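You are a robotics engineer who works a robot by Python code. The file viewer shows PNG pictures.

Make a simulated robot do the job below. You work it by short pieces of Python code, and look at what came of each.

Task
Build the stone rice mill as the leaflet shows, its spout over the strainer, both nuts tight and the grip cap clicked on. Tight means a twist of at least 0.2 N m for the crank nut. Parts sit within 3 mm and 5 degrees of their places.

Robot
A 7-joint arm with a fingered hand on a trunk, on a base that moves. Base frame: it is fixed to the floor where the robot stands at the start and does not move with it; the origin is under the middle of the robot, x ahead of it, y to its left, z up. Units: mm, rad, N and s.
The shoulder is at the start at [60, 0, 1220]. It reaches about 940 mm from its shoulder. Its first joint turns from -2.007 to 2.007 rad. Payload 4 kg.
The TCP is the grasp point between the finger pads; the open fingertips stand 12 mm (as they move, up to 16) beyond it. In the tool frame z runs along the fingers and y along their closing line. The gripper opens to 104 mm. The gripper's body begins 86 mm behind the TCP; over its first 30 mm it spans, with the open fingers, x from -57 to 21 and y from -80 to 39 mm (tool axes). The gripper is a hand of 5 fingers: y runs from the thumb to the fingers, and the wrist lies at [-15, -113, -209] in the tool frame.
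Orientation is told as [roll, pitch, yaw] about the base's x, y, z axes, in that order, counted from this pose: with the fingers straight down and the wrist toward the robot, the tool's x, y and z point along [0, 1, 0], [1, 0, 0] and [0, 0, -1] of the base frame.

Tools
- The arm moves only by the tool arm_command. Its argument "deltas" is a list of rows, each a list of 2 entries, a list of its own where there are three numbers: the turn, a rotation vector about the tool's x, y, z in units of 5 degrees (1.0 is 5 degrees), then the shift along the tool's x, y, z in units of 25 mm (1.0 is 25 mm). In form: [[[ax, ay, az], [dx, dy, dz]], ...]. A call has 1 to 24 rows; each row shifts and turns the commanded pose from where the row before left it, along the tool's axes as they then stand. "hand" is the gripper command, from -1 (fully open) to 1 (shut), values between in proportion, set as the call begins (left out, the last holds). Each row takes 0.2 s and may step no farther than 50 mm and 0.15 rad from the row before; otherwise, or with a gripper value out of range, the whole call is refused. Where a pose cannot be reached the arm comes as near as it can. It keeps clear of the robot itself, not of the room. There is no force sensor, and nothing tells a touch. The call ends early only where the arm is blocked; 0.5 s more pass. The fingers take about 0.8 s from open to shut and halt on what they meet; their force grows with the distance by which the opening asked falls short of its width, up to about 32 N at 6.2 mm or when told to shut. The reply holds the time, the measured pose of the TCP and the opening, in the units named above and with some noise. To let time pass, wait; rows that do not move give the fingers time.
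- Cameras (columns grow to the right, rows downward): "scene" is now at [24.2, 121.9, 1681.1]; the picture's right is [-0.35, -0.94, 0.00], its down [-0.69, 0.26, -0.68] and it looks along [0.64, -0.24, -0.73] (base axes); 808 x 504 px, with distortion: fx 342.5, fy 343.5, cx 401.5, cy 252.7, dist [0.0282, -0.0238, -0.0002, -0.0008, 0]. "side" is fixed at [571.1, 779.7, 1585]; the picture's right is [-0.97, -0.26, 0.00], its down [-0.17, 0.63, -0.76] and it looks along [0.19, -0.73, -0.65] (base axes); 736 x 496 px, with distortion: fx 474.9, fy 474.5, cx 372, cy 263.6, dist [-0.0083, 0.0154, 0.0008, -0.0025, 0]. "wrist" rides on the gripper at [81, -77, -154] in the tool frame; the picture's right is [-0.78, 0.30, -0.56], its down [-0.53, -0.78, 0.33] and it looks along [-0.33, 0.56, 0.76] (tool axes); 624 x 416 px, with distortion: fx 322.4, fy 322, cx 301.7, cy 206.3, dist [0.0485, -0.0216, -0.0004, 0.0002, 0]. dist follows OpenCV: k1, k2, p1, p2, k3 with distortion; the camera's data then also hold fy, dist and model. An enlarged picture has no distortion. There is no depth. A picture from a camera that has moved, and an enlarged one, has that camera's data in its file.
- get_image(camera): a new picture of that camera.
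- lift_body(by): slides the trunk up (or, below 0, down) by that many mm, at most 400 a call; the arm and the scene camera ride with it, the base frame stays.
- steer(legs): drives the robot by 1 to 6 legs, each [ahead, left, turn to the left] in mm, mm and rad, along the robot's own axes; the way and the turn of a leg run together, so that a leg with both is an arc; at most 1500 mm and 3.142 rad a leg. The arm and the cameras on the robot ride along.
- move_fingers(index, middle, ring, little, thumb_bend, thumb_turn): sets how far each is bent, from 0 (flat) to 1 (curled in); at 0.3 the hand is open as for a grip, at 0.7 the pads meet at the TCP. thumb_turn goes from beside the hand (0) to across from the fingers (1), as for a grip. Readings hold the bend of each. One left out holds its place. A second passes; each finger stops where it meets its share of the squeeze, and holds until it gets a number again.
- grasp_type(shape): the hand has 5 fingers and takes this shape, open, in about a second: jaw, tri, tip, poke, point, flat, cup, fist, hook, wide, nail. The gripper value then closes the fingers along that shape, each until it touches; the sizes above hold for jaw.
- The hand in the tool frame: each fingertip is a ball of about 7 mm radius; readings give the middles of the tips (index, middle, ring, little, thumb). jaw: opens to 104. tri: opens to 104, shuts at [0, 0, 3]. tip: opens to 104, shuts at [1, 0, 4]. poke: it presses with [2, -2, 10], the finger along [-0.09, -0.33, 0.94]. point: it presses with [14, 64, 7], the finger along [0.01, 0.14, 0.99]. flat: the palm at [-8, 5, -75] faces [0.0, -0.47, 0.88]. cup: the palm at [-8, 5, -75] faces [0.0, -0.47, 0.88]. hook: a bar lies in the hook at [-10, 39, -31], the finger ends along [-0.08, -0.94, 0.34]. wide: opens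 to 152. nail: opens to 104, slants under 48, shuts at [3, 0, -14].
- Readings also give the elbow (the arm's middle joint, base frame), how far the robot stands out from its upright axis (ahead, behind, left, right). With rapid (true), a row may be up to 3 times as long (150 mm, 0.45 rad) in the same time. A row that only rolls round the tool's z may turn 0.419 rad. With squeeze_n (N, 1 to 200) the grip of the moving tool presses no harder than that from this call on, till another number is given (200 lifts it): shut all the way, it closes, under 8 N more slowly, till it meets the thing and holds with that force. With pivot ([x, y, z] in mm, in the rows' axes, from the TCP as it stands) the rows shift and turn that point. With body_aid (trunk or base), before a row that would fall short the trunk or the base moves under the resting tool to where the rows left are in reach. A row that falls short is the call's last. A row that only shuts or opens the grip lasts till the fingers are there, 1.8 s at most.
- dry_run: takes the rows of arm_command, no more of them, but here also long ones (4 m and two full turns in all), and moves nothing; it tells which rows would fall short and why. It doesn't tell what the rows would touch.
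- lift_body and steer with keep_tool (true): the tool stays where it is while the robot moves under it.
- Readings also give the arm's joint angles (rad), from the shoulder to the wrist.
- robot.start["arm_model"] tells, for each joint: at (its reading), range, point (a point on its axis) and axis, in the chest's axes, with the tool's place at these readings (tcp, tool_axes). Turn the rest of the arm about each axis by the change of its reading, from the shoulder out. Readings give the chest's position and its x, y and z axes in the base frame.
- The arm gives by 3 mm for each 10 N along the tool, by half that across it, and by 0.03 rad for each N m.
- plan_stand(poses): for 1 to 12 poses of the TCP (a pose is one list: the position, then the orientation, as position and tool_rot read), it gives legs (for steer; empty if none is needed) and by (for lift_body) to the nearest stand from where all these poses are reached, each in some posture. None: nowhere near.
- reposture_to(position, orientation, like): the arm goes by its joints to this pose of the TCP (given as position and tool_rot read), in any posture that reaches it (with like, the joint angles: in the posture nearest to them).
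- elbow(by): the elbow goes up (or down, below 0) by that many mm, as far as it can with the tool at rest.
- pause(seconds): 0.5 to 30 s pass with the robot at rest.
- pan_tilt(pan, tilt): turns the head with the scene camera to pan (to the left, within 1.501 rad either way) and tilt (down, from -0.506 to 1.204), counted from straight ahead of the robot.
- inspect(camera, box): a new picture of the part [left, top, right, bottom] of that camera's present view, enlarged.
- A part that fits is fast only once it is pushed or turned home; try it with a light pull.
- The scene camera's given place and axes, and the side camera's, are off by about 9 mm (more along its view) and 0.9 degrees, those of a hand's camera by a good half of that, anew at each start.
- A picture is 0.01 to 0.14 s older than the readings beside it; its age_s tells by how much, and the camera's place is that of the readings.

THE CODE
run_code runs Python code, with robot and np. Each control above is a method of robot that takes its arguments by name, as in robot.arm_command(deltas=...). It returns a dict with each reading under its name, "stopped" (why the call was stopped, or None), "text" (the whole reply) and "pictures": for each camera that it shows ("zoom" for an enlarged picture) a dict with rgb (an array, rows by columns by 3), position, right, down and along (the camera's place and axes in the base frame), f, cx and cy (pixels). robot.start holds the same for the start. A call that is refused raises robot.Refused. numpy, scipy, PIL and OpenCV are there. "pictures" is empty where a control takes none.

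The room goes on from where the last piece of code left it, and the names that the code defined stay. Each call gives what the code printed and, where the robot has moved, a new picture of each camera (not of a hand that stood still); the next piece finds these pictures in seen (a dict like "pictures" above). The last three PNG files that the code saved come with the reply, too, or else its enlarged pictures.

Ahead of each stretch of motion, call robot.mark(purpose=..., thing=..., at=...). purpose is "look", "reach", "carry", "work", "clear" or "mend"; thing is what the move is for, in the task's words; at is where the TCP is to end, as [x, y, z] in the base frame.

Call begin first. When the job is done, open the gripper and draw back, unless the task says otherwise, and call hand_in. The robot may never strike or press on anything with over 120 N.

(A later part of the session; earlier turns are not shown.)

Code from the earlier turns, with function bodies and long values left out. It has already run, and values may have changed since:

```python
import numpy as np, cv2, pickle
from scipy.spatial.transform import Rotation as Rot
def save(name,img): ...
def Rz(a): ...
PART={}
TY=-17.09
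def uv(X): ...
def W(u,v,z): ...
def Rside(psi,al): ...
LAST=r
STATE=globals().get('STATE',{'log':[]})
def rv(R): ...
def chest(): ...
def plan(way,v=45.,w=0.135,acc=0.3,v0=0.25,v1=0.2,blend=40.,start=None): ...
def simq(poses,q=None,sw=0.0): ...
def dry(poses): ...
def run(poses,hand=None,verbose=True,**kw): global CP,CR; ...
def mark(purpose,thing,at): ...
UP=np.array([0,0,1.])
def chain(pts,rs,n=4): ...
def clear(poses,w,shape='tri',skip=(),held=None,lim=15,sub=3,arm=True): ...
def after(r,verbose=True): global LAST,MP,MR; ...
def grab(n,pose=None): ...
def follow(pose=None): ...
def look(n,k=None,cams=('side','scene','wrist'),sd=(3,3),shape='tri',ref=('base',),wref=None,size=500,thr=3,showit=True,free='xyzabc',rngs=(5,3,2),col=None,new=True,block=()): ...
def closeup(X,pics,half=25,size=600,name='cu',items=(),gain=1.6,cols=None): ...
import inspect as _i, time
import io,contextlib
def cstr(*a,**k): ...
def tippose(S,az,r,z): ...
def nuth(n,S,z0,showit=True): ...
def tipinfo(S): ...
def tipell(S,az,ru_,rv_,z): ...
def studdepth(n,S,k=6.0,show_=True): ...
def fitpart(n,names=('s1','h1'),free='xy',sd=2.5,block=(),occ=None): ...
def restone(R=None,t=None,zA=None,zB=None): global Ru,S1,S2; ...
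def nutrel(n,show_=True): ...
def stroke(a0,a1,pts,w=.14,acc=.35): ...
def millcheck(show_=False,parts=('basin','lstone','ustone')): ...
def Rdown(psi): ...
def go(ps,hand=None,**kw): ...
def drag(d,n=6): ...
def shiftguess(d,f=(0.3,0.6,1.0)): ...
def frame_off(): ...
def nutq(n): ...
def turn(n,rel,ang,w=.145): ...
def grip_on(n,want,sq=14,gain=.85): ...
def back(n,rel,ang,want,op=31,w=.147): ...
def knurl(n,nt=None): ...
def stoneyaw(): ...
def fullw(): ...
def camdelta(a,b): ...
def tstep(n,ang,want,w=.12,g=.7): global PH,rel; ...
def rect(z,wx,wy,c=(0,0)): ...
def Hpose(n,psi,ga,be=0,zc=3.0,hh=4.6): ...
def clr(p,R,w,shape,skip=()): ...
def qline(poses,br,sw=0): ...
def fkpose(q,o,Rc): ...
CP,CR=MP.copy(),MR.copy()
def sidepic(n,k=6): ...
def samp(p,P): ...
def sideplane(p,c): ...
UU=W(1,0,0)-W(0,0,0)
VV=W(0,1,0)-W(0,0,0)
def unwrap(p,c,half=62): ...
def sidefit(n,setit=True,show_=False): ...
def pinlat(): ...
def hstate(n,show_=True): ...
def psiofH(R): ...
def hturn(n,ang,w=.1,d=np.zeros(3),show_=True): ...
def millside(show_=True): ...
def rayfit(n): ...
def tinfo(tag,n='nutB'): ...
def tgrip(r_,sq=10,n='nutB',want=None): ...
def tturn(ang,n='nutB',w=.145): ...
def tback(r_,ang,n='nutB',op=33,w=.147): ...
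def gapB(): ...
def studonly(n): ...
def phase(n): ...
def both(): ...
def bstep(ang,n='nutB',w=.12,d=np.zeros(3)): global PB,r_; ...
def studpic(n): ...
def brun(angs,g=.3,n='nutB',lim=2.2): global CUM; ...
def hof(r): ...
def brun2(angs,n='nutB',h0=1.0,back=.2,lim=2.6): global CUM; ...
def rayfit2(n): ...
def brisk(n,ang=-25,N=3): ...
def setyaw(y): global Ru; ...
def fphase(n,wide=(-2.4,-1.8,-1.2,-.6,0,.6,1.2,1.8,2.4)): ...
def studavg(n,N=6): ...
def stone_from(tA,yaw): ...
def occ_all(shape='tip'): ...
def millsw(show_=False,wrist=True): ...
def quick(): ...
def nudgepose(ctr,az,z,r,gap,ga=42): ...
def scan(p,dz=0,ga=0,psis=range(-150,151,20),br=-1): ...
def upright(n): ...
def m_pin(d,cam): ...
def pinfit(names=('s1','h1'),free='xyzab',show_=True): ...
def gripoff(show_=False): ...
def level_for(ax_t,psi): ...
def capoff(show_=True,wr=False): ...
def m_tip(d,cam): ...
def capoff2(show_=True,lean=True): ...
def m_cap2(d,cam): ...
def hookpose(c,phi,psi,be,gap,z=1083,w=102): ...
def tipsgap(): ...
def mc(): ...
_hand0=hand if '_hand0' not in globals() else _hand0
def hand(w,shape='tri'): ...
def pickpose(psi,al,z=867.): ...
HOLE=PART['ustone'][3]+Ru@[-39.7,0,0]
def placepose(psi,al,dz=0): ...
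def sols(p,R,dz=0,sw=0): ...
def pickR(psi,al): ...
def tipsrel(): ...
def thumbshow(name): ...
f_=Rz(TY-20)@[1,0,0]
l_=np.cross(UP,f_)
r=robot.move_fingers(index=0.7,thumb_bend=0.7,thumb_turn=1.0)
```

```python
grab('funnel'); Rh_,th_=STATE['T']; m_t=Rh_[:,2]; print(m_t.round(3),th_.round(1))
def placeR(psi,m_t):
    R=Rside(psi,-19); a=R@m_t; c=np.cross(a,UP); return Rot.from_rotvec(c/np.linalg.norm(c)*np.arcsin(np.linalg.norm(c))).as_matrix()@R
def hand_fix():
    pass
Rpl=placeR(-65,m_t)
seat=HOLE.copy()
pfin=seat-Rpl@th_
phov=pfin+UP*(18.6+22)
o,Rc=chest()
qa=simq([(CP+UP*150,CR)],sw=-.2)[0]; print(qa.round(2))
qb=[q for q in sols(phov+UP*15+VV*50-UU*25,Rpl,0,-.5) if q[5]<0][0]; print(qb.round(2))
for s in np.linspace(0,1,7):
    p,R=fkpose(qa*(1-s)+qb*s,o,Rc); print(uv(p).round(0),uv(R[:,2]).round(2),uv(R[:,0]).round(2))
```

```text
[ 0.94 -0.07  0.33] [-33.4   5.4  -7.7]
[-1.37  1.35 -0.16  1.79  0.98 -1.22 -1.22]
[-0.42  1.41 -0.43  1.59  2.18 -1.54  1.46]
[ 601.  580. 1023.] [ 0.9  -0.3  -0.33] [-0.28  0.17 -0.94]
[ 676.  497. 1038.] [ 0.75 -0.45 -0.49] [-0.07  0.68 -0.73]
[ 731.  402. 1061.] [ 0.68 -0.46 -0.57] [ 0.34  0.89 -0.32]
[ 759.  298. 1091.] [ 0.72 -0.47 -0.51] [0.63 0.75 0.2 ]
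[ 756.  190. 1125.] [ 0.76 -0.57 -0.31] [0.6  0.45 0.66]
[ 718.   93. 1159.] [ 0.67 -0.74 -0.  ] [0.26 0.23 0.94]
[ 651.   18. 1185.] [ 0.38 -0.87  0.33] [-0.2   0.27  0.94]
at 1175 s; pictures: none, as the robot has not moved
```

```python
D=Rpl@CR.T; w_=rv(D); ang=np.linalg.norm(w_); ax_=w_/ang; print(uv(ax_).round(2),np.degrees(ang))
def rollR(s,sg): 
    a=ang if sg>0 else ang-2*np.pi
    return Rot.from_rotvec(ax_*a*s).as_matrix()@CR
sg=1 if (rollR(.5,1)[:,0]@VV)>0 else -1; print(sg,uv(rollR(.5,sg)[:,0]).round(2),uv(rollR(.5,sg)[:,2]).round(2))
p0=CP+UP*24
way=[(CP+UP*115+UU*5,CR,50),(W(640,500,1060),rollR(.3,sg),60),(W(680,330,1130),rollR(.65,sg),80),(phov+UP*22+VV*85-UU*15,Rpl,50),(phov+UP*8+VV*8,Rpl,8),(phov,Rpl)]
ps=plan(way,v=40,w=.125,start=(p0,CR),v0=.25)
print(len(ps)); clear(ps,58,'pin2',held=('funnel',(MP,MR)),lim=35); print(simq(ps,sw=-.3)[::3].round(2))
for i in(0,): print(dry([(p0,CR)]+ps[1::2][:22]+[ps[-1]]))
```

```text
[ 0.74 -0.68  0.  ] 179.97682096931558
1 [ 0.4   0.92 -0.07] [ 0.86 -0.34  0.38]
31
clear: mat/wrist 6.3@15, mat/forearm 8.4@15, ustone/little 10.3@30, table/wrist 13.1@15, table/forearm 15.2@15, ustone/HELD 21.6@30, nutA/HELD 24.5@30, crank/HELD 26.7@30, ustone/palm 28.8@30, ustone/ring 30.6@30 of 31
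[[-1.41  1.68 -0.2   1.49  1.07 -1.19 -1.19]
 [-1.4   1.52 -0.21  1.7   1.02 -1.35 -1.05]
 [-1.32  1.65 -0.19  1.64  1.05 -1.75 -0.82]
 [-1.19  1.77 -0.18  1.51  1.11 -2.06 -0.61]
 [-1.03  1.85 -0.18  1.37  1.2  -2.32 -0.32]
 [-0.87  1.88 -0.19  1.23  1.4  -2.45  0.05]
 [-0.74  1.85 -0.21  1.15  1.69 -2.46  0.5 ]
 [-0.61  1.74 -0.22  1.22  1.98 -2.3   0.97]
 [-0.49  1.56 -0.24  1.38  2.11 -2.02  1.3 ]
 [-0.33  1.37 -0.26  1.53  2.07 -1.7   1.48]
 [-0.15  1.42 -0.26  1.47  1.93 -1.65  1.49]]
would fall short: row 7, 8, 9, 10, 11, 12, 13, 14, 15, 16, 17 (row 7: the arm would meet the robot's body; short by 30.0 mm and 0.192 rad; another posture of the arm reaches the last pose; with body_aid the robot looks for a place from which the rows are in reach)
fingertips at the last pose, as now bent (base frame): [[602.0, -237.0, 1178.0], [538.0, -234.0, 1149.0], [546.0, -232.0, 1127.0], [564.0, -222.0, 1103.0], [668.0, -230.0, 1175.0]]
at 1175 s; pictures: scene, wrist, side
```

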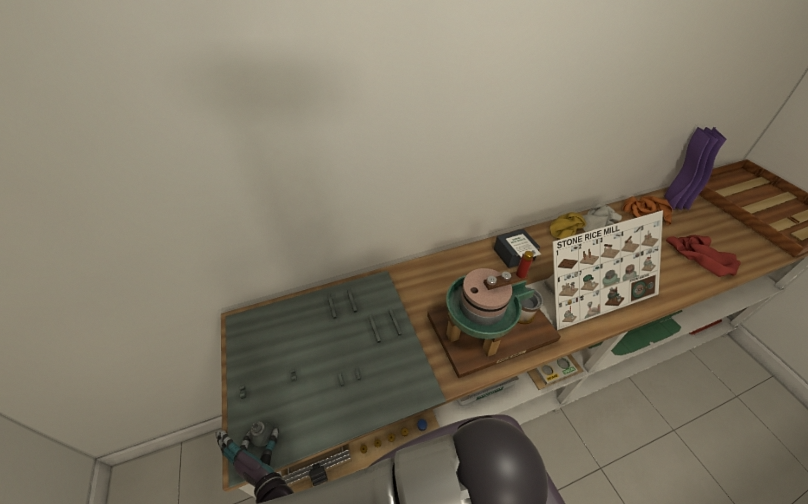

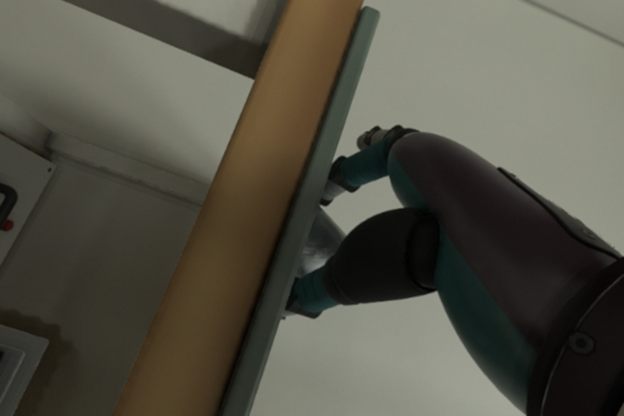

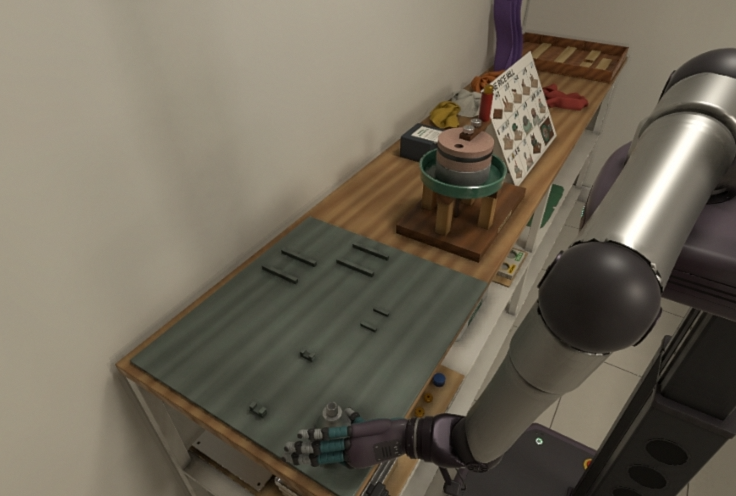

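```python
qa=simq([(CP+UP*140,CR)],sw=-.2)[0]
pre=(phov+UP*22+VV*80-UU*5,Rpl)
qb=[q for q in sols(*pre,0,-.45) if q[5]<0][0]; print(qb.round(2))
mids=[fkpose(qa*(1-s)+qb*s,o,Rc) for s in np.linspace(0,1,9)]
way=[(CP+UP*110,CR,45)]+[(p,R,45) for p,R in mids[1:-1]]+[(pre[0],pre[1],40),(phov+UP*8+VV*8,Rpl,8),(phov,Rpl)]
ps=plan(way,v=40,w=.125,start=(p0,CR),v0=.25)
print(len(ps)); clear(ps,58,'pin2',held=('funnel',(MP,MR)),lim=45); print(simq(ps,sw=-.3)[::3].round(2))
print(np.array([uv(p) for p,R in ps[::3]]).round(0))
print(dry([(p0,CR)]+ps[1::2][:22]+[ps[-1]]))
```

```text
[-0.44  1.39 -0.39  1.52  2.19 -1.62  1.4 ]
35
clear: ustone/little 10.3@34, ustone/HELD 21.6@34, nutA/HELD 24.5@34, crank/HELD 26.7@34, ustone/palm 28.8@34, ustone/ring 30.6@34, mat/HELD 41.0@0, mat/thumb 43.3@0 of 35
[[-1.41  1.68 -0.2   1.49  1.07 -1.19 -1.19]
 [-1.39  1.46 -0.23  1.71  1.09 -1.2  -1.07]
 [-1.29  1.4  -0.24  1.73  1.19 -1.24 -0.83]
 [-1.18  1.39 -0.24  1.71  1.29 -1.3  -0.59]
 [-1.07  1.39 -0.24  1.68  1.39 -1.36 -0.34]
 [-0.96  1.39 -0.25  1.66  1.5  -1.42 -0.07]
 [-0.84  1.38 -0.25  1.63  1.6  -1.47  0.2 ]
 [-0.73  1.38 -0.25  1.61  1.71 -1.53  0.47]
 [-0.62  1.37 -0.26  1.58  1.82 -1.58  0.76]
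 [-0.5   1.37 -0.26  1.55  1.93 -1.64  1.05]
 [-0.39  1.37 -0.26  1.53  2.04 -1.69  1.34]
 [-0.18  1.39 -0.26  1.49  1.95 -1.65  1.49]]
[[ 601.  580.  913.]
 [ 621.  561.  998.]
 [ 664.  517. 1029.]
 [ 701.  469. 1044.]
 [ 731.  415. 1062.]
 [ 753.  356. 1081.]
 [ 765.  294. 1103.]
 [ 765.  231. 1125.]
 [ 751.  169. 1148.]
 [ 724.  113. 1169.]
 [ 687.   66. 1186.]
 [ 676.  -21. 1178.]]
every row is in reach
fingertips at the last pose, as now bent (base frame): [[602.0, -237.0, 1177.0], [539.0, -234.0, 1149.0], [546.0, -232.0, 1127.0], [564.0, -222.0, 1103.0], [668.0, -230.0, 1175.0]]
at 1175 s; pictures: scene, wrist, side
```

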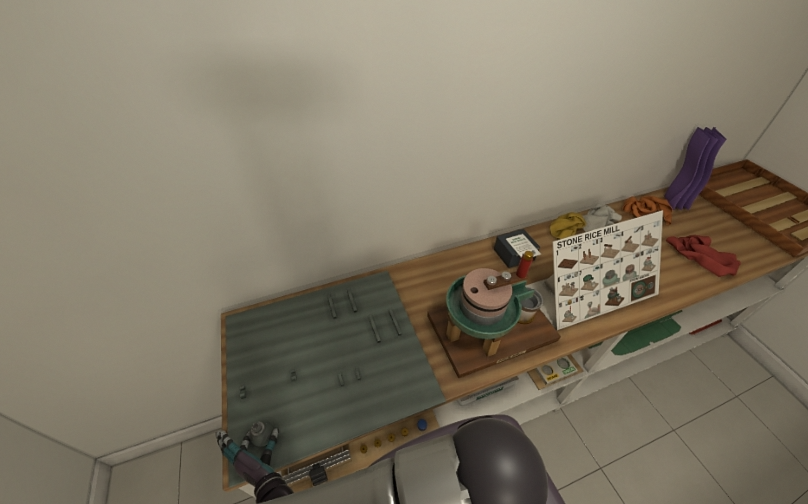

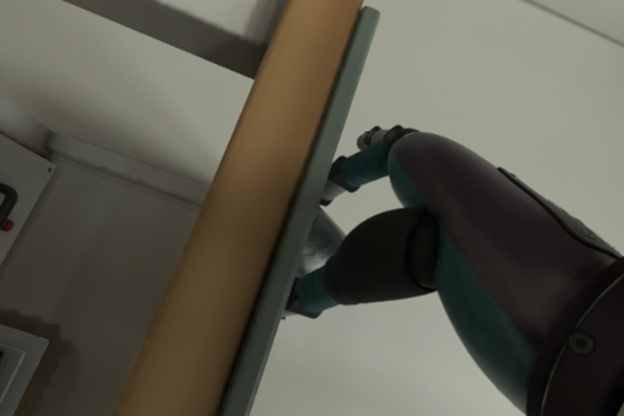

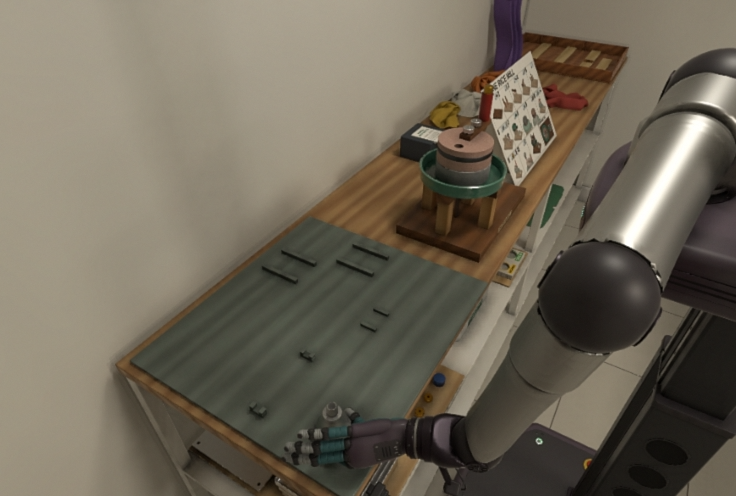

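```python
def hand(w,shape='tri'):
    if shape!='pin2': return _hand0(w,shape)
    S,N=_hand0(w,'tip'); k=~np.isin(N,['middle','ring','little']); S=S[k]; N=N[k].tolist(); T=np.array(LAST['fingertips'])
    i=np.array(N)=='index'; S[i,0]=np.maximum(S[i,0],8); S=S.tolist()
    for n,b,tp in(('middle',(-10,36,-85),T[1]),('ring',(-28,34,-82),T[2]),('little',(-45,26,-82),T[3])):
        b=np.array(b,float); tp=np.array(tp,float); m=(b+tp)/2+[0,2,-3]; s=chain([b,m,tp],[11,9.5,7.5]); S+=list(s); N+=[n]*len(s)
    return np.array(S,float),np.array(N)
for psi in(-65,-72,-78):
    R=placeR(psi,m_t); print(psi,end=' '); clear([(seat-R@th_,R)],58,'pin2',lim=25,skip=('funnel',))
mark('carry','funnel',pfin)
go([(CP+UP*k,CR) for k in(3,9,17,24)])
follow()
look('funnel',cams=('side','scene'),sd=(2,1),shape='pin2',ref=None,free='xyzab',showit=True)
print(LAST['fingertips'])
old=STATE['T']; grab('funnel'); print(STATE['T'][0][:,2].round(3),STATE['T'][1].round(1),old[1].round(1))
```

```text
-65 clear: ustone/little 4.4@0, ustone/ring 13.2@0, lstone/little 13.4@0, basin/palm 15.6@0, ustone/middle 19.5@0, basin/little 19.9@0, ustone/index 21.7@0, ustone/thumb 24.4@0 of 1
-72 clear: ustone/little 8.8@0, lstone/little 15.9@0, basin/palm 16.0@0, ustone/ring 17.7@0, basin/little 19.9@0, ustone/index 22.3@0, ustone/thumb 23.6@0, ustone/middle 23.7@0 of 1
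-78 clear: ustone/little 12.4@0, basin/palm 16.3@0, lstone/little 18.2@0, basin/little 19.9@0, ustone/ring 21.2@0, ustone/thumb 22.8@0, ustone/index 23.0@0 of 1
t 1176.5 stopped None | tcp [598.2 580.1 896. ] err [-3.   0.  -0.5] [-3.   0.8  1.1] rot [-0.09  0.15  0.33] | w 51.3 q [-1.43  1.72 -0.21  1.45  1.09 -1.18 -1.18] cz 1368.4
coarse [ 0.1  1.4 -1.3] [-0.7  0.5  0. ] score 1.176
fit2 [602.8 583.2 929.2] [(97, 0.19), (109, 0.18)] cam shifts [[0.5, -0.5, -1.0], [1.1, 0.7, -2.7]]
[[8.8, 34.9, 7.8], [-11.3, 99.8, -13.4], [-32.0, 94.7, -21.3], [-52.5, 76.1, -36.8], [1.2, -28.9, 6.8]]
[ 0.94 -0.08  0.32] [-32.1   6.7  -7.7] [-33.4   5.4  -7.7]
at 1177 s; pictures: scene, wrist, side, c728758.png
```

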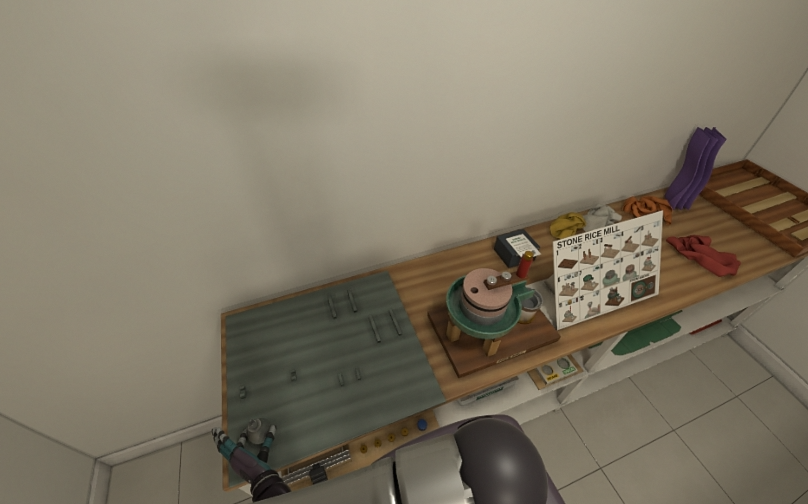

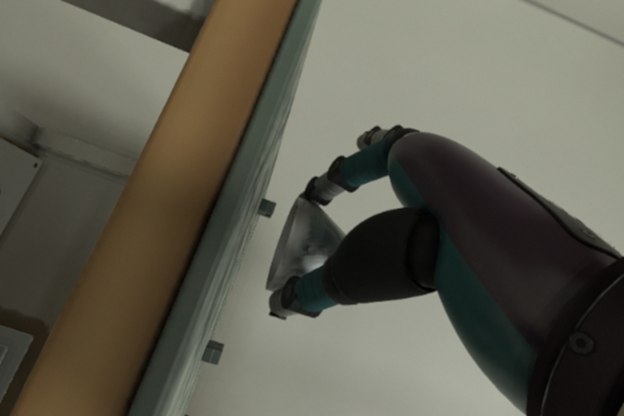

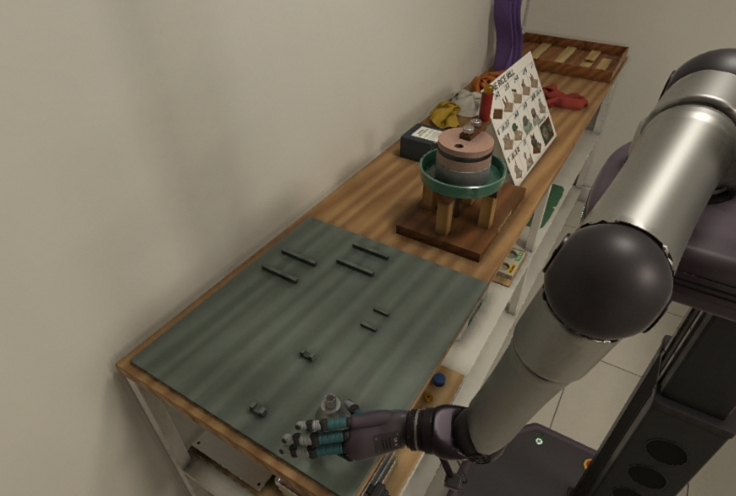

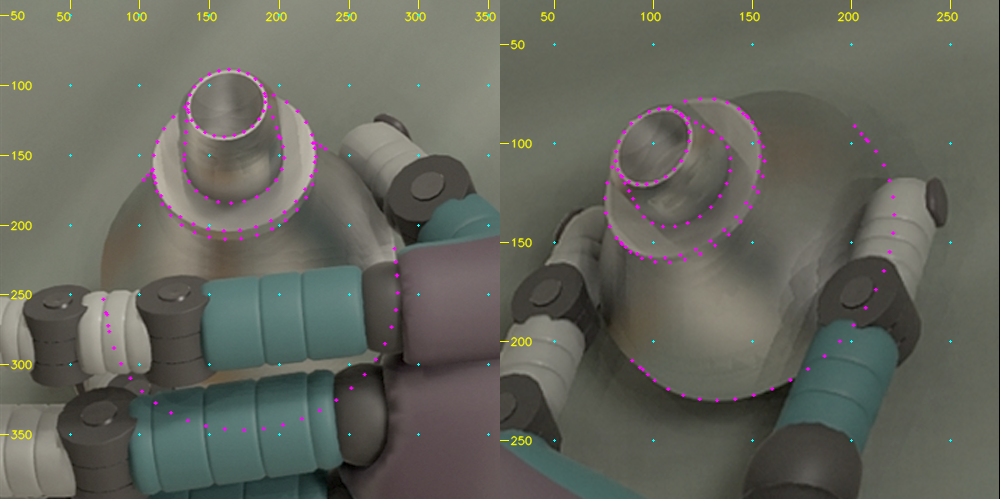

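```python
Rh_,th_=STATE['T']; m_t=Rh_[:,2]
Rpl=placeR(-72,m_t); pfin=seat-Rpl@th_; phov=pfin+UP*(18.6+20)+VV*4
qa=simq([(CP+UP*116,CR)],sw=-.2)[0]
pre=(phov+UP*20+VV*76-UU*5,Rpl)
qb=[q for q in sols(*pre,0,-.5) if q[5]<0][0]; print(qb.round(2))
mids=[fkpose(qa*(1-s)+qb*s,o,Rc) for s in np.linspace(0,1,9)]
way=[(CP+UP*86,CR,45)]+[(p,R,45) for p,R in mids[1:-1]]+[(pre[0],pre[1],40),(phov+UP*6+VV*10,Rpl,8),(phov,Rpl)]
ps=plan(way,v=40,w=.125,v0=.25)
print(len(ps)); clear(ps,52,'pin2',held=('funnel',(MP,MR)),lim=35)
mark('carry','funnel',pfin)
go(ps)
print(LAST['fingertips'])
follow()
look('funnel',cams=('side','scene','wrist'),sd=(3,3),shape='pin2',ref=('base',),free='xyzab',showit=True)
grab('funnel'); print(STATE['T'][0][:,2].round(3),STATE['T'][1].round(1))
Rf,tf=PART['funnel'][2:]; print('spout tip - hole',uv(tf-Rf[:,2]*18.6-HOLE).round(1),'lean',np.degrees(uv(Rf[:,2])[:2]).round(1))
```

```text
[-0.43  1.43 -0.44  1.41  2.31 -1.67  1.31]
36
clear: ustone/little 9.9@35, ustone/HELD 19.6@35, ustone/ring 27.4@35, nutA/HELD 27.6@35, crank/HELD 30.1@35, ustone/palm 34.0@35 of 36
t 1185.7 stopped None | tcp [ 678.1  -29.2 1165.8] err [ 0.7 -1.  -1.1] [ 0.2 -1.5 -1.4] rot [0.12 0.14 0.38] | w 51.0 q [-0.35  1.53 -0.56  1.37  2.31 -1.51  1.29] cz 1368.0
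[[8.8, 34.9, 7.8], [-11.3, 99.8, -13.4], [-32.0, 94.7, -21.3], [-52.5, 76.1, -36.8], [-0.4, -28.7, 7.0]]
coarse [0.3 0.2 0.5] [ 0.2 -0.   0. ] score 1.559
fit2 [ 675.6  -33.1 1133. ] [(98, 0.24), (88, 0.25), (57, 0.28)] cam shifts [[-3.3, 8.8, 4.4], [-5.8, 4.6, 8.6], [0.6, 1.2, 0.0]]
[ 0.94 -0.08  0.32] [-31.6   6.2  -7.6]
spout tip - hole [ 1.   3.3 19.4] lean [ 0.2 -0. ]
at 1186 s; pictures: scene, wrist, side, c729151.png
```

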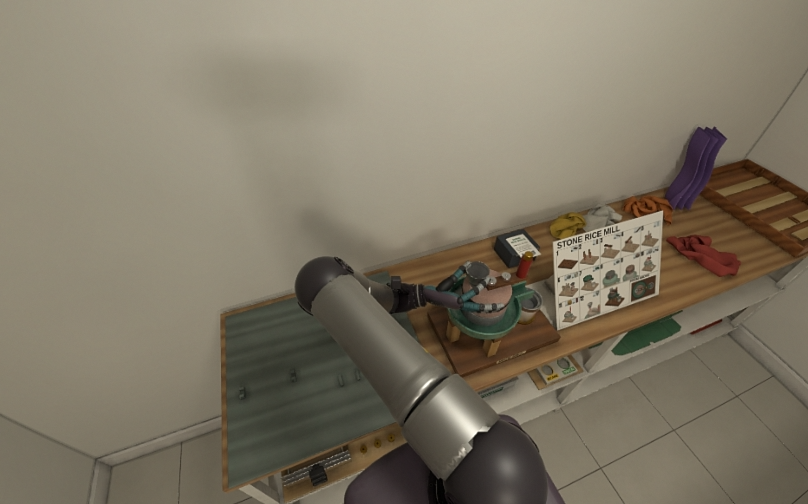

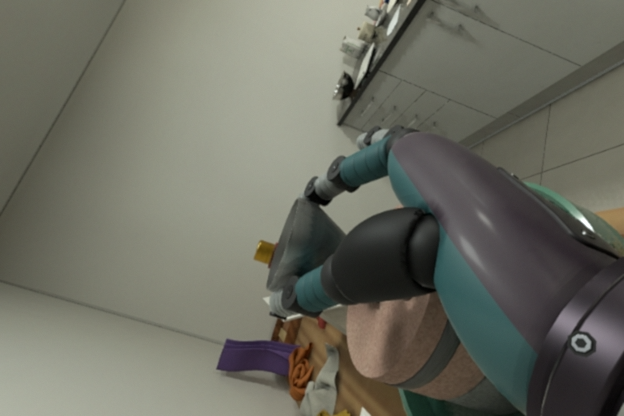

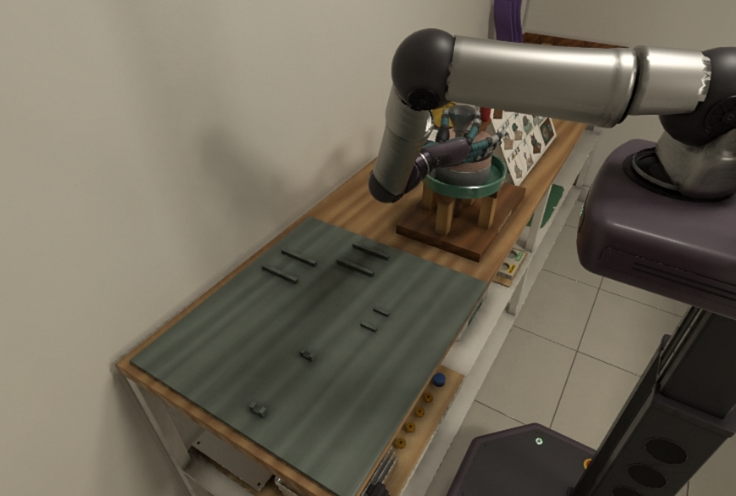

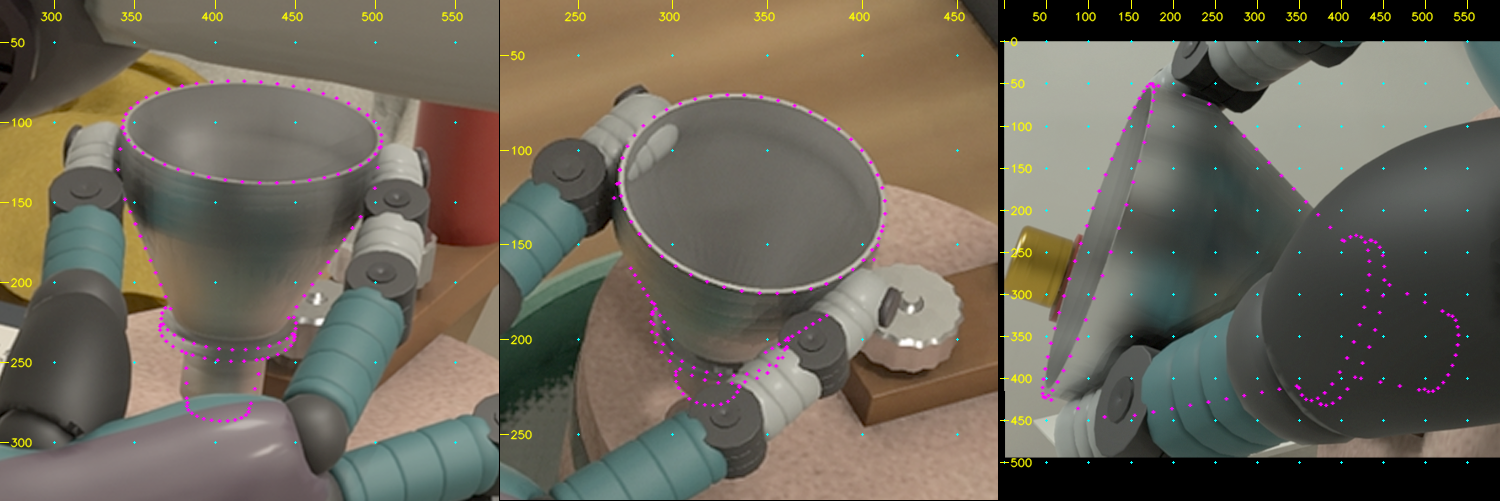

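```python
def funoff(show_=True,free='xyzab'):
    if STATE.get('held')=='funnel': follow()
    with contextlib.redirect_stdout(io.StringIO()):
        look('funnel',cams=('side','scene'),sd=(1.5,1),shape='pin2',ref=('base',),free=free,showit=False)
    if STATE.get('held')=='funnel': grab('funnel')
    Rf,tf=PART['funnel'][2:]; e=tf-Rf[:,2]*18.6-HOLE
    print('spout tip - hole',uv(e).round(1),'seat',uv(tf-HOLE).round(1),'lean',np.degrees(uv(Rf[:,2])[:2]).round(1),'in tool',(MR.T@(tf-MP)).round(1),'err',uv(MP-CP).round(1))
    if show_: save('fn%d'%int(time.time()%100000),closeup(HOLE+UP*25,['s1','h1'],62,750,None,['funnel','ustone'],gain=1.4))
    return e
e=funoff(False)
d=-e*[1,1,0]
go(plan([(CP+d-UP*8,CR,4),(CP+d-UP*17,CR)],v=6))
e=funoff()
```

```text
spout tip - hole [ 1.2  3.  19.2] seat [ 1.3  3.  37.8] lean [0.2 0.1] in tool [-31.9   6.1  -7.4] err [ 0.7 -1.  -1.1]
t 1187.1 stopped None | tcp [ 676.8  -30.  1150. ] err [0.7 1.2 0.1] [ 1.1  3.7 -0.6] rot [ 0.06 -0.05  0.44] | w 51.0 q [-0.34  1.57 -0.55  1.34  2.31 -1.52  1.3 ] cz 1368.0
spout tip - hole [-0.4  3.3  3.1] seat [-0.3  3.3 21.7] lean [0.2 0.1] in tool [-31.9   6.2  -8.6] err [0.7 1.2 0.1]
at 1187 s; pictures: scene, wrist, side, fn72956.png
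```

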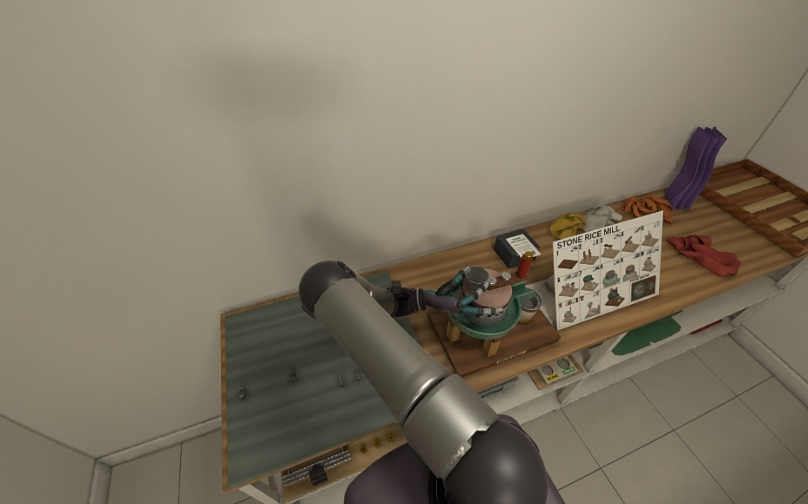

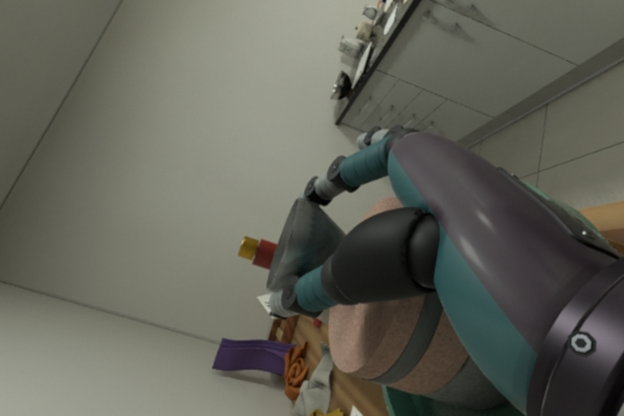

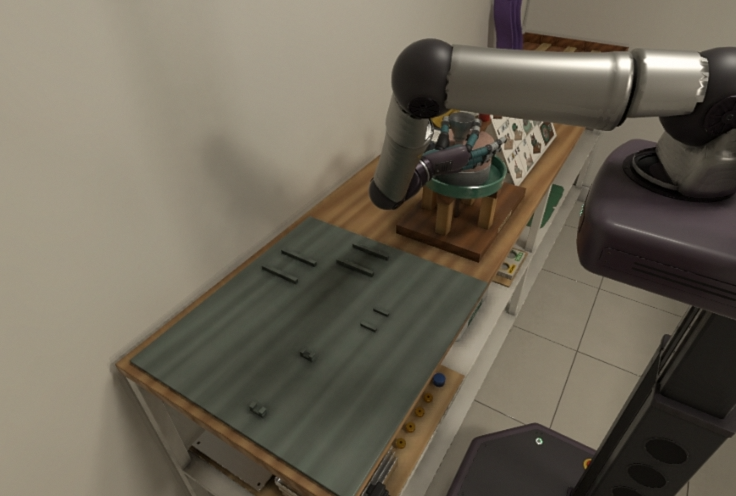

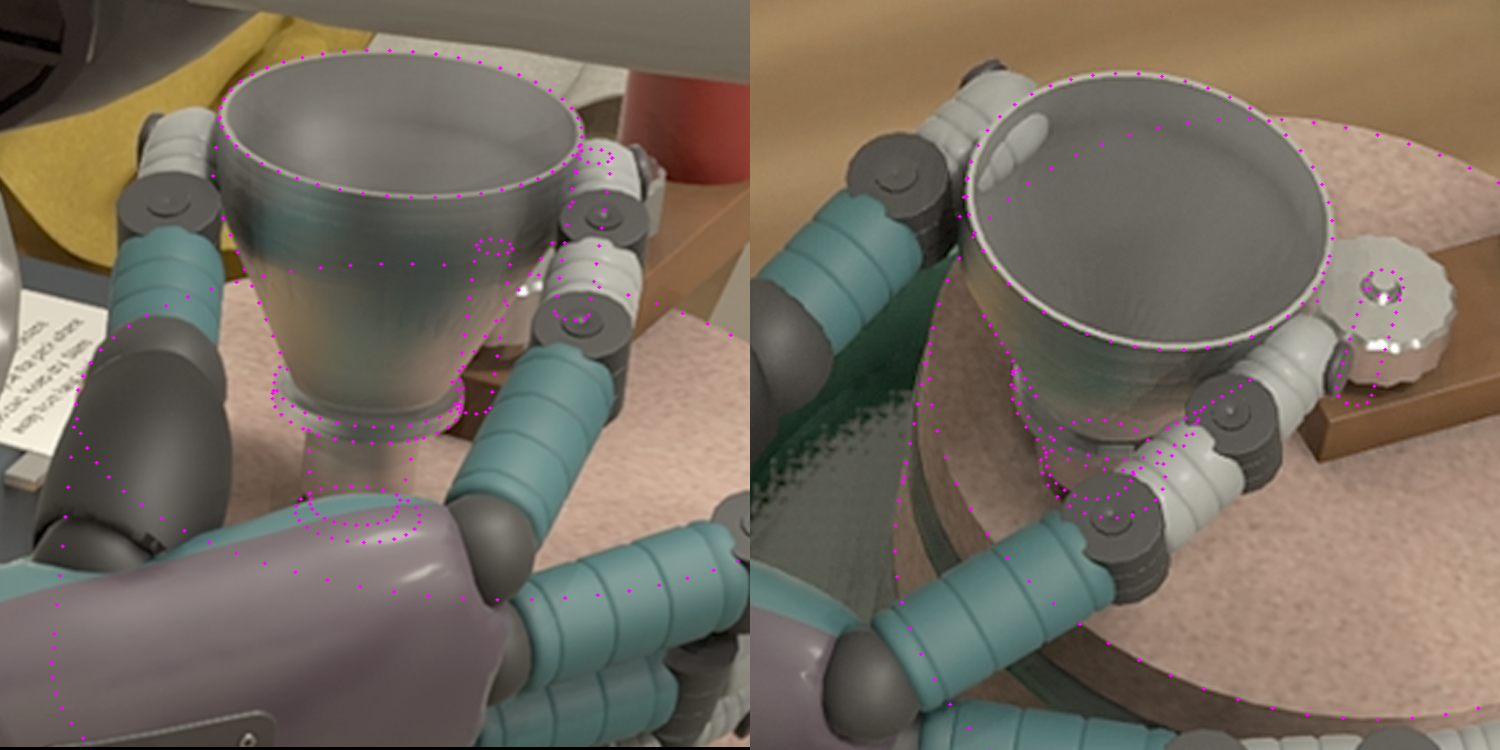

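```python
d=UU*.3-VV*3.0
go([(CP+d*.6,CR),(CP+d-UP*1.0,CR),(CP+d-UP*3.5,CR),(CP+d-UP*7,CR)])
e=funoff()
```

```text
t 1188.4 stopped None | tcp [ 676.5  -32.8 1143.5] err [0.1 1.4 0.6] [-0.   2.2 -0.1] rot [0.1  0.04 0.42] | w 51.0 q [-0.33  1.58 -0.55  1.32  2.31 -1.52  1.31] cz 1368.0
spout tip - hole [-1.1 -0.5 -3.2] seat [-1.1 -0.4 15.4] lean [0.1 0.2] in tool [-31.8   6.9  -7.8] err [0.1 1.4 0.6]
at 1188 s; pictures: scene, wrist, side, fn72986.png
```

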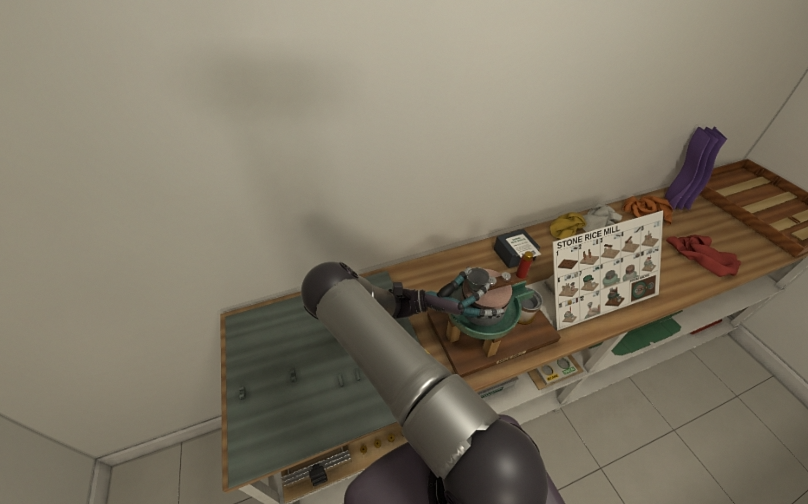

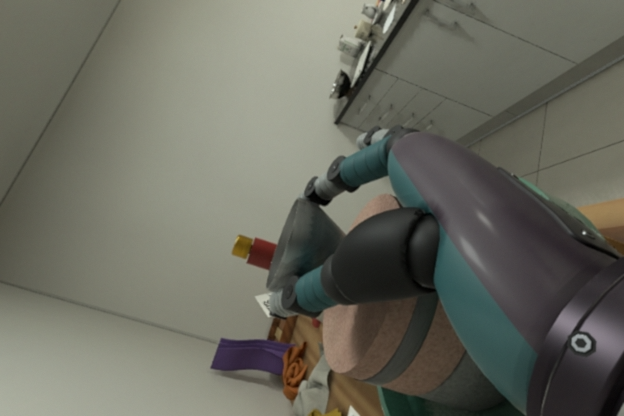

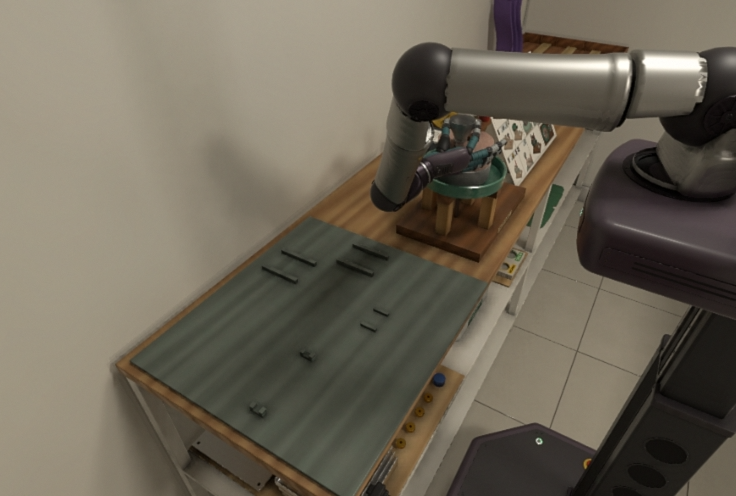

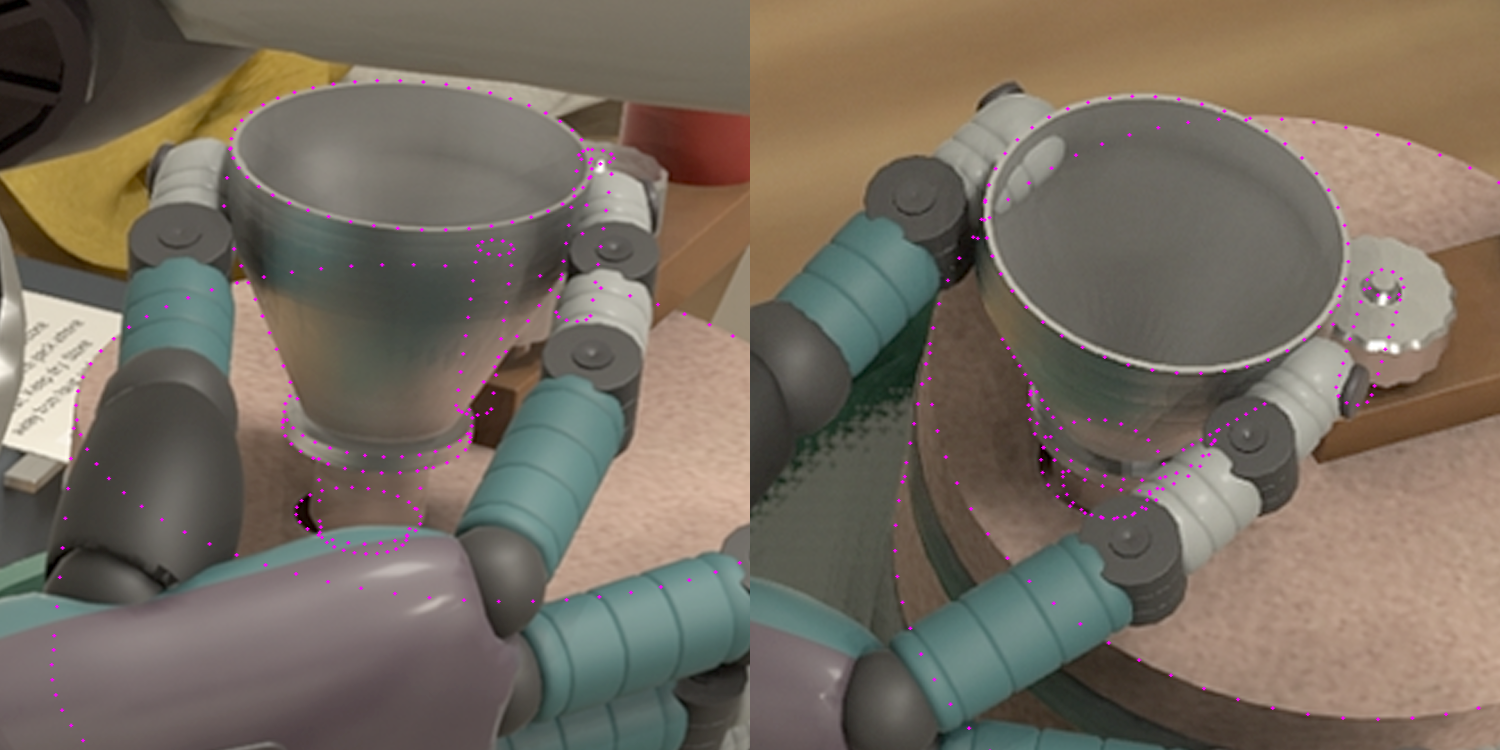

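```python
d=UU*1.2+VV*.2
go([(CP+d*.7-UP*1.5,CR)]+[(CP+d-UP*k,CR) for k in(4.5,8,11,13.3,15)])
e=funoff()
```

```text
t 1190.0 stopped None | tcp [ 677.6  -32.7 1128. ] err [0.  1.3 0.2] [-1.  1.  0.] rot [0.07 0.17 0.54] | w 50.6 q [-0.32  1.62 -0.53  1.28  2.32 -1.53  1.32] cz 1368.0
spout tip - hole [ -0.4  -0.8 -17.7] seat [-0.3 -0.6  0.9] lean [0.  0.6] in tool [-30.9   7.2  -7.3] err [0.  1.3 0.2]
at 1190 s; pictures: scene, wrist, side, fn73017.png
```

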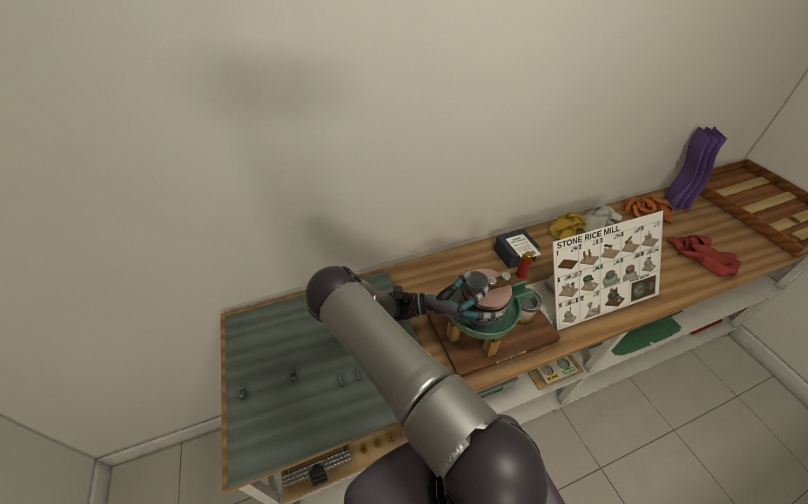

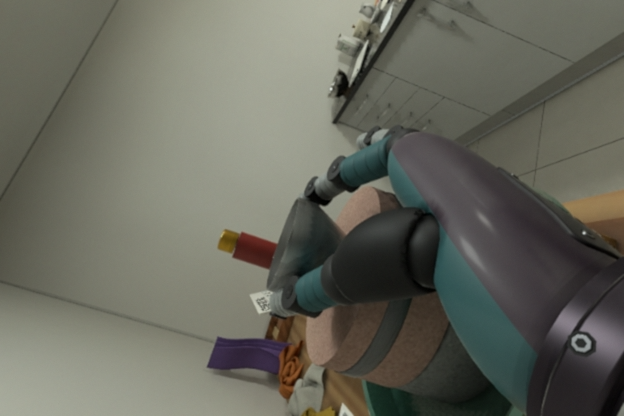

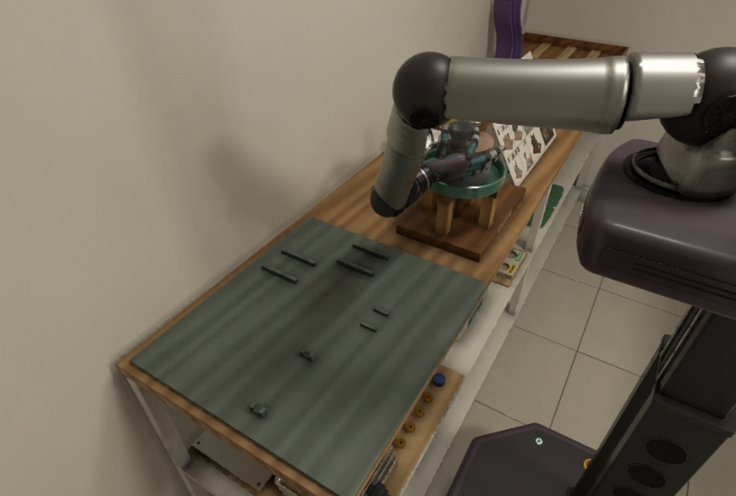

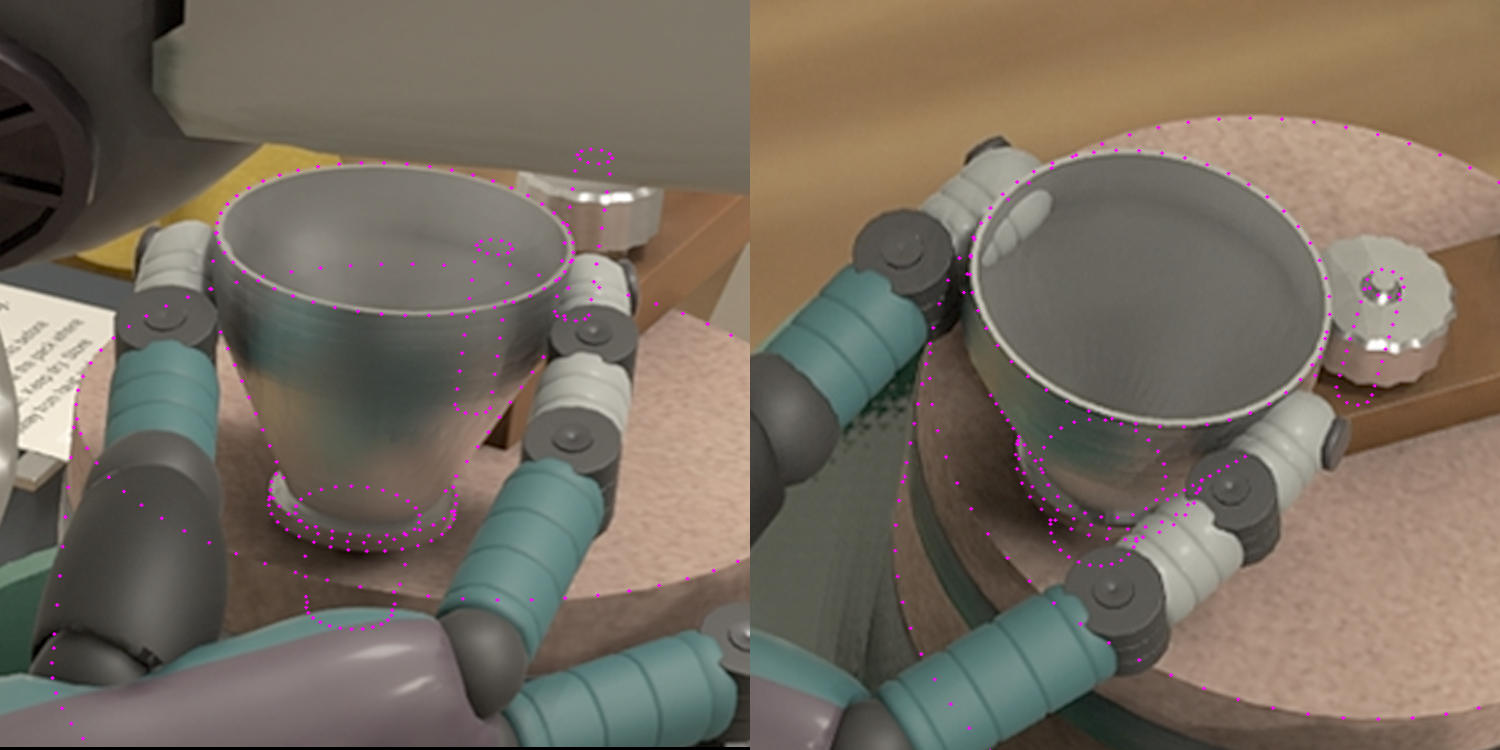

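```python
mark('work','funnel',CP-UP*2)
go([(CP-UP*1.2,CR),(CP-UP*2.2,CR)])
e=funoff(False)
mark('clear','funnel',CP-CR[:,2]*70)
r=robot.move_fingers(index=0.28,thumb_bend=0.28,thumb_turn=1.0); after(r); print(r['bend'],r['fingertips'],r['stopped'])
STATE['held']=None
e=funoff(True)
```

```text
t 1190.6 stopped None | tcp [ 677.7  -32.7 1129.5] err [0.1 1.3 3.9] [-0.2  1.7  1.2] rot [-0.04 -0.01  0.49] | w 51.2 q [-0.32  1.62 -0.53  1.28  2.32 -1.53  1.32] cz 1368.0
spout tip - hole [ -0.3  -1.  -18.3] seat [-0.4 -0.8  0.3] lean [-0.1  0.7] in tool [-32.9   7.5  -7.9] err [0.1 1.3 3.9]
t 1191.9 stopped None | tcp [ 675.9  -32.8 1126.9] err [-1.7  1.2  1.2] [-0.4  2.3  0.3] rot [0.11 0.15 0.48] | w 104.4 q [-0.32  1.63 -0.53  1.28  2.32 -1.53  1.32] cz 1368.0
[0.29, 0.05, 0.03, 0.01, 0.33, 1.0] [[6.6, 59.2, 2.9], [-11.3, 99.8, -13.4], [-32.0, 94.7, -21.3], [-52.5, 76.1, -36.8], [1.1, -59.9, 1.2]] None
spout tip - hole [  1.    0.1 -18.4] seat [1.  0.2 0.2] lean [-0.1  0.2] in tool [-30.8   4.   -7.2] err [-1.7  1.2  1.2]
at 1192 s; pictures: scene, wrist, side, fn73060.png
```

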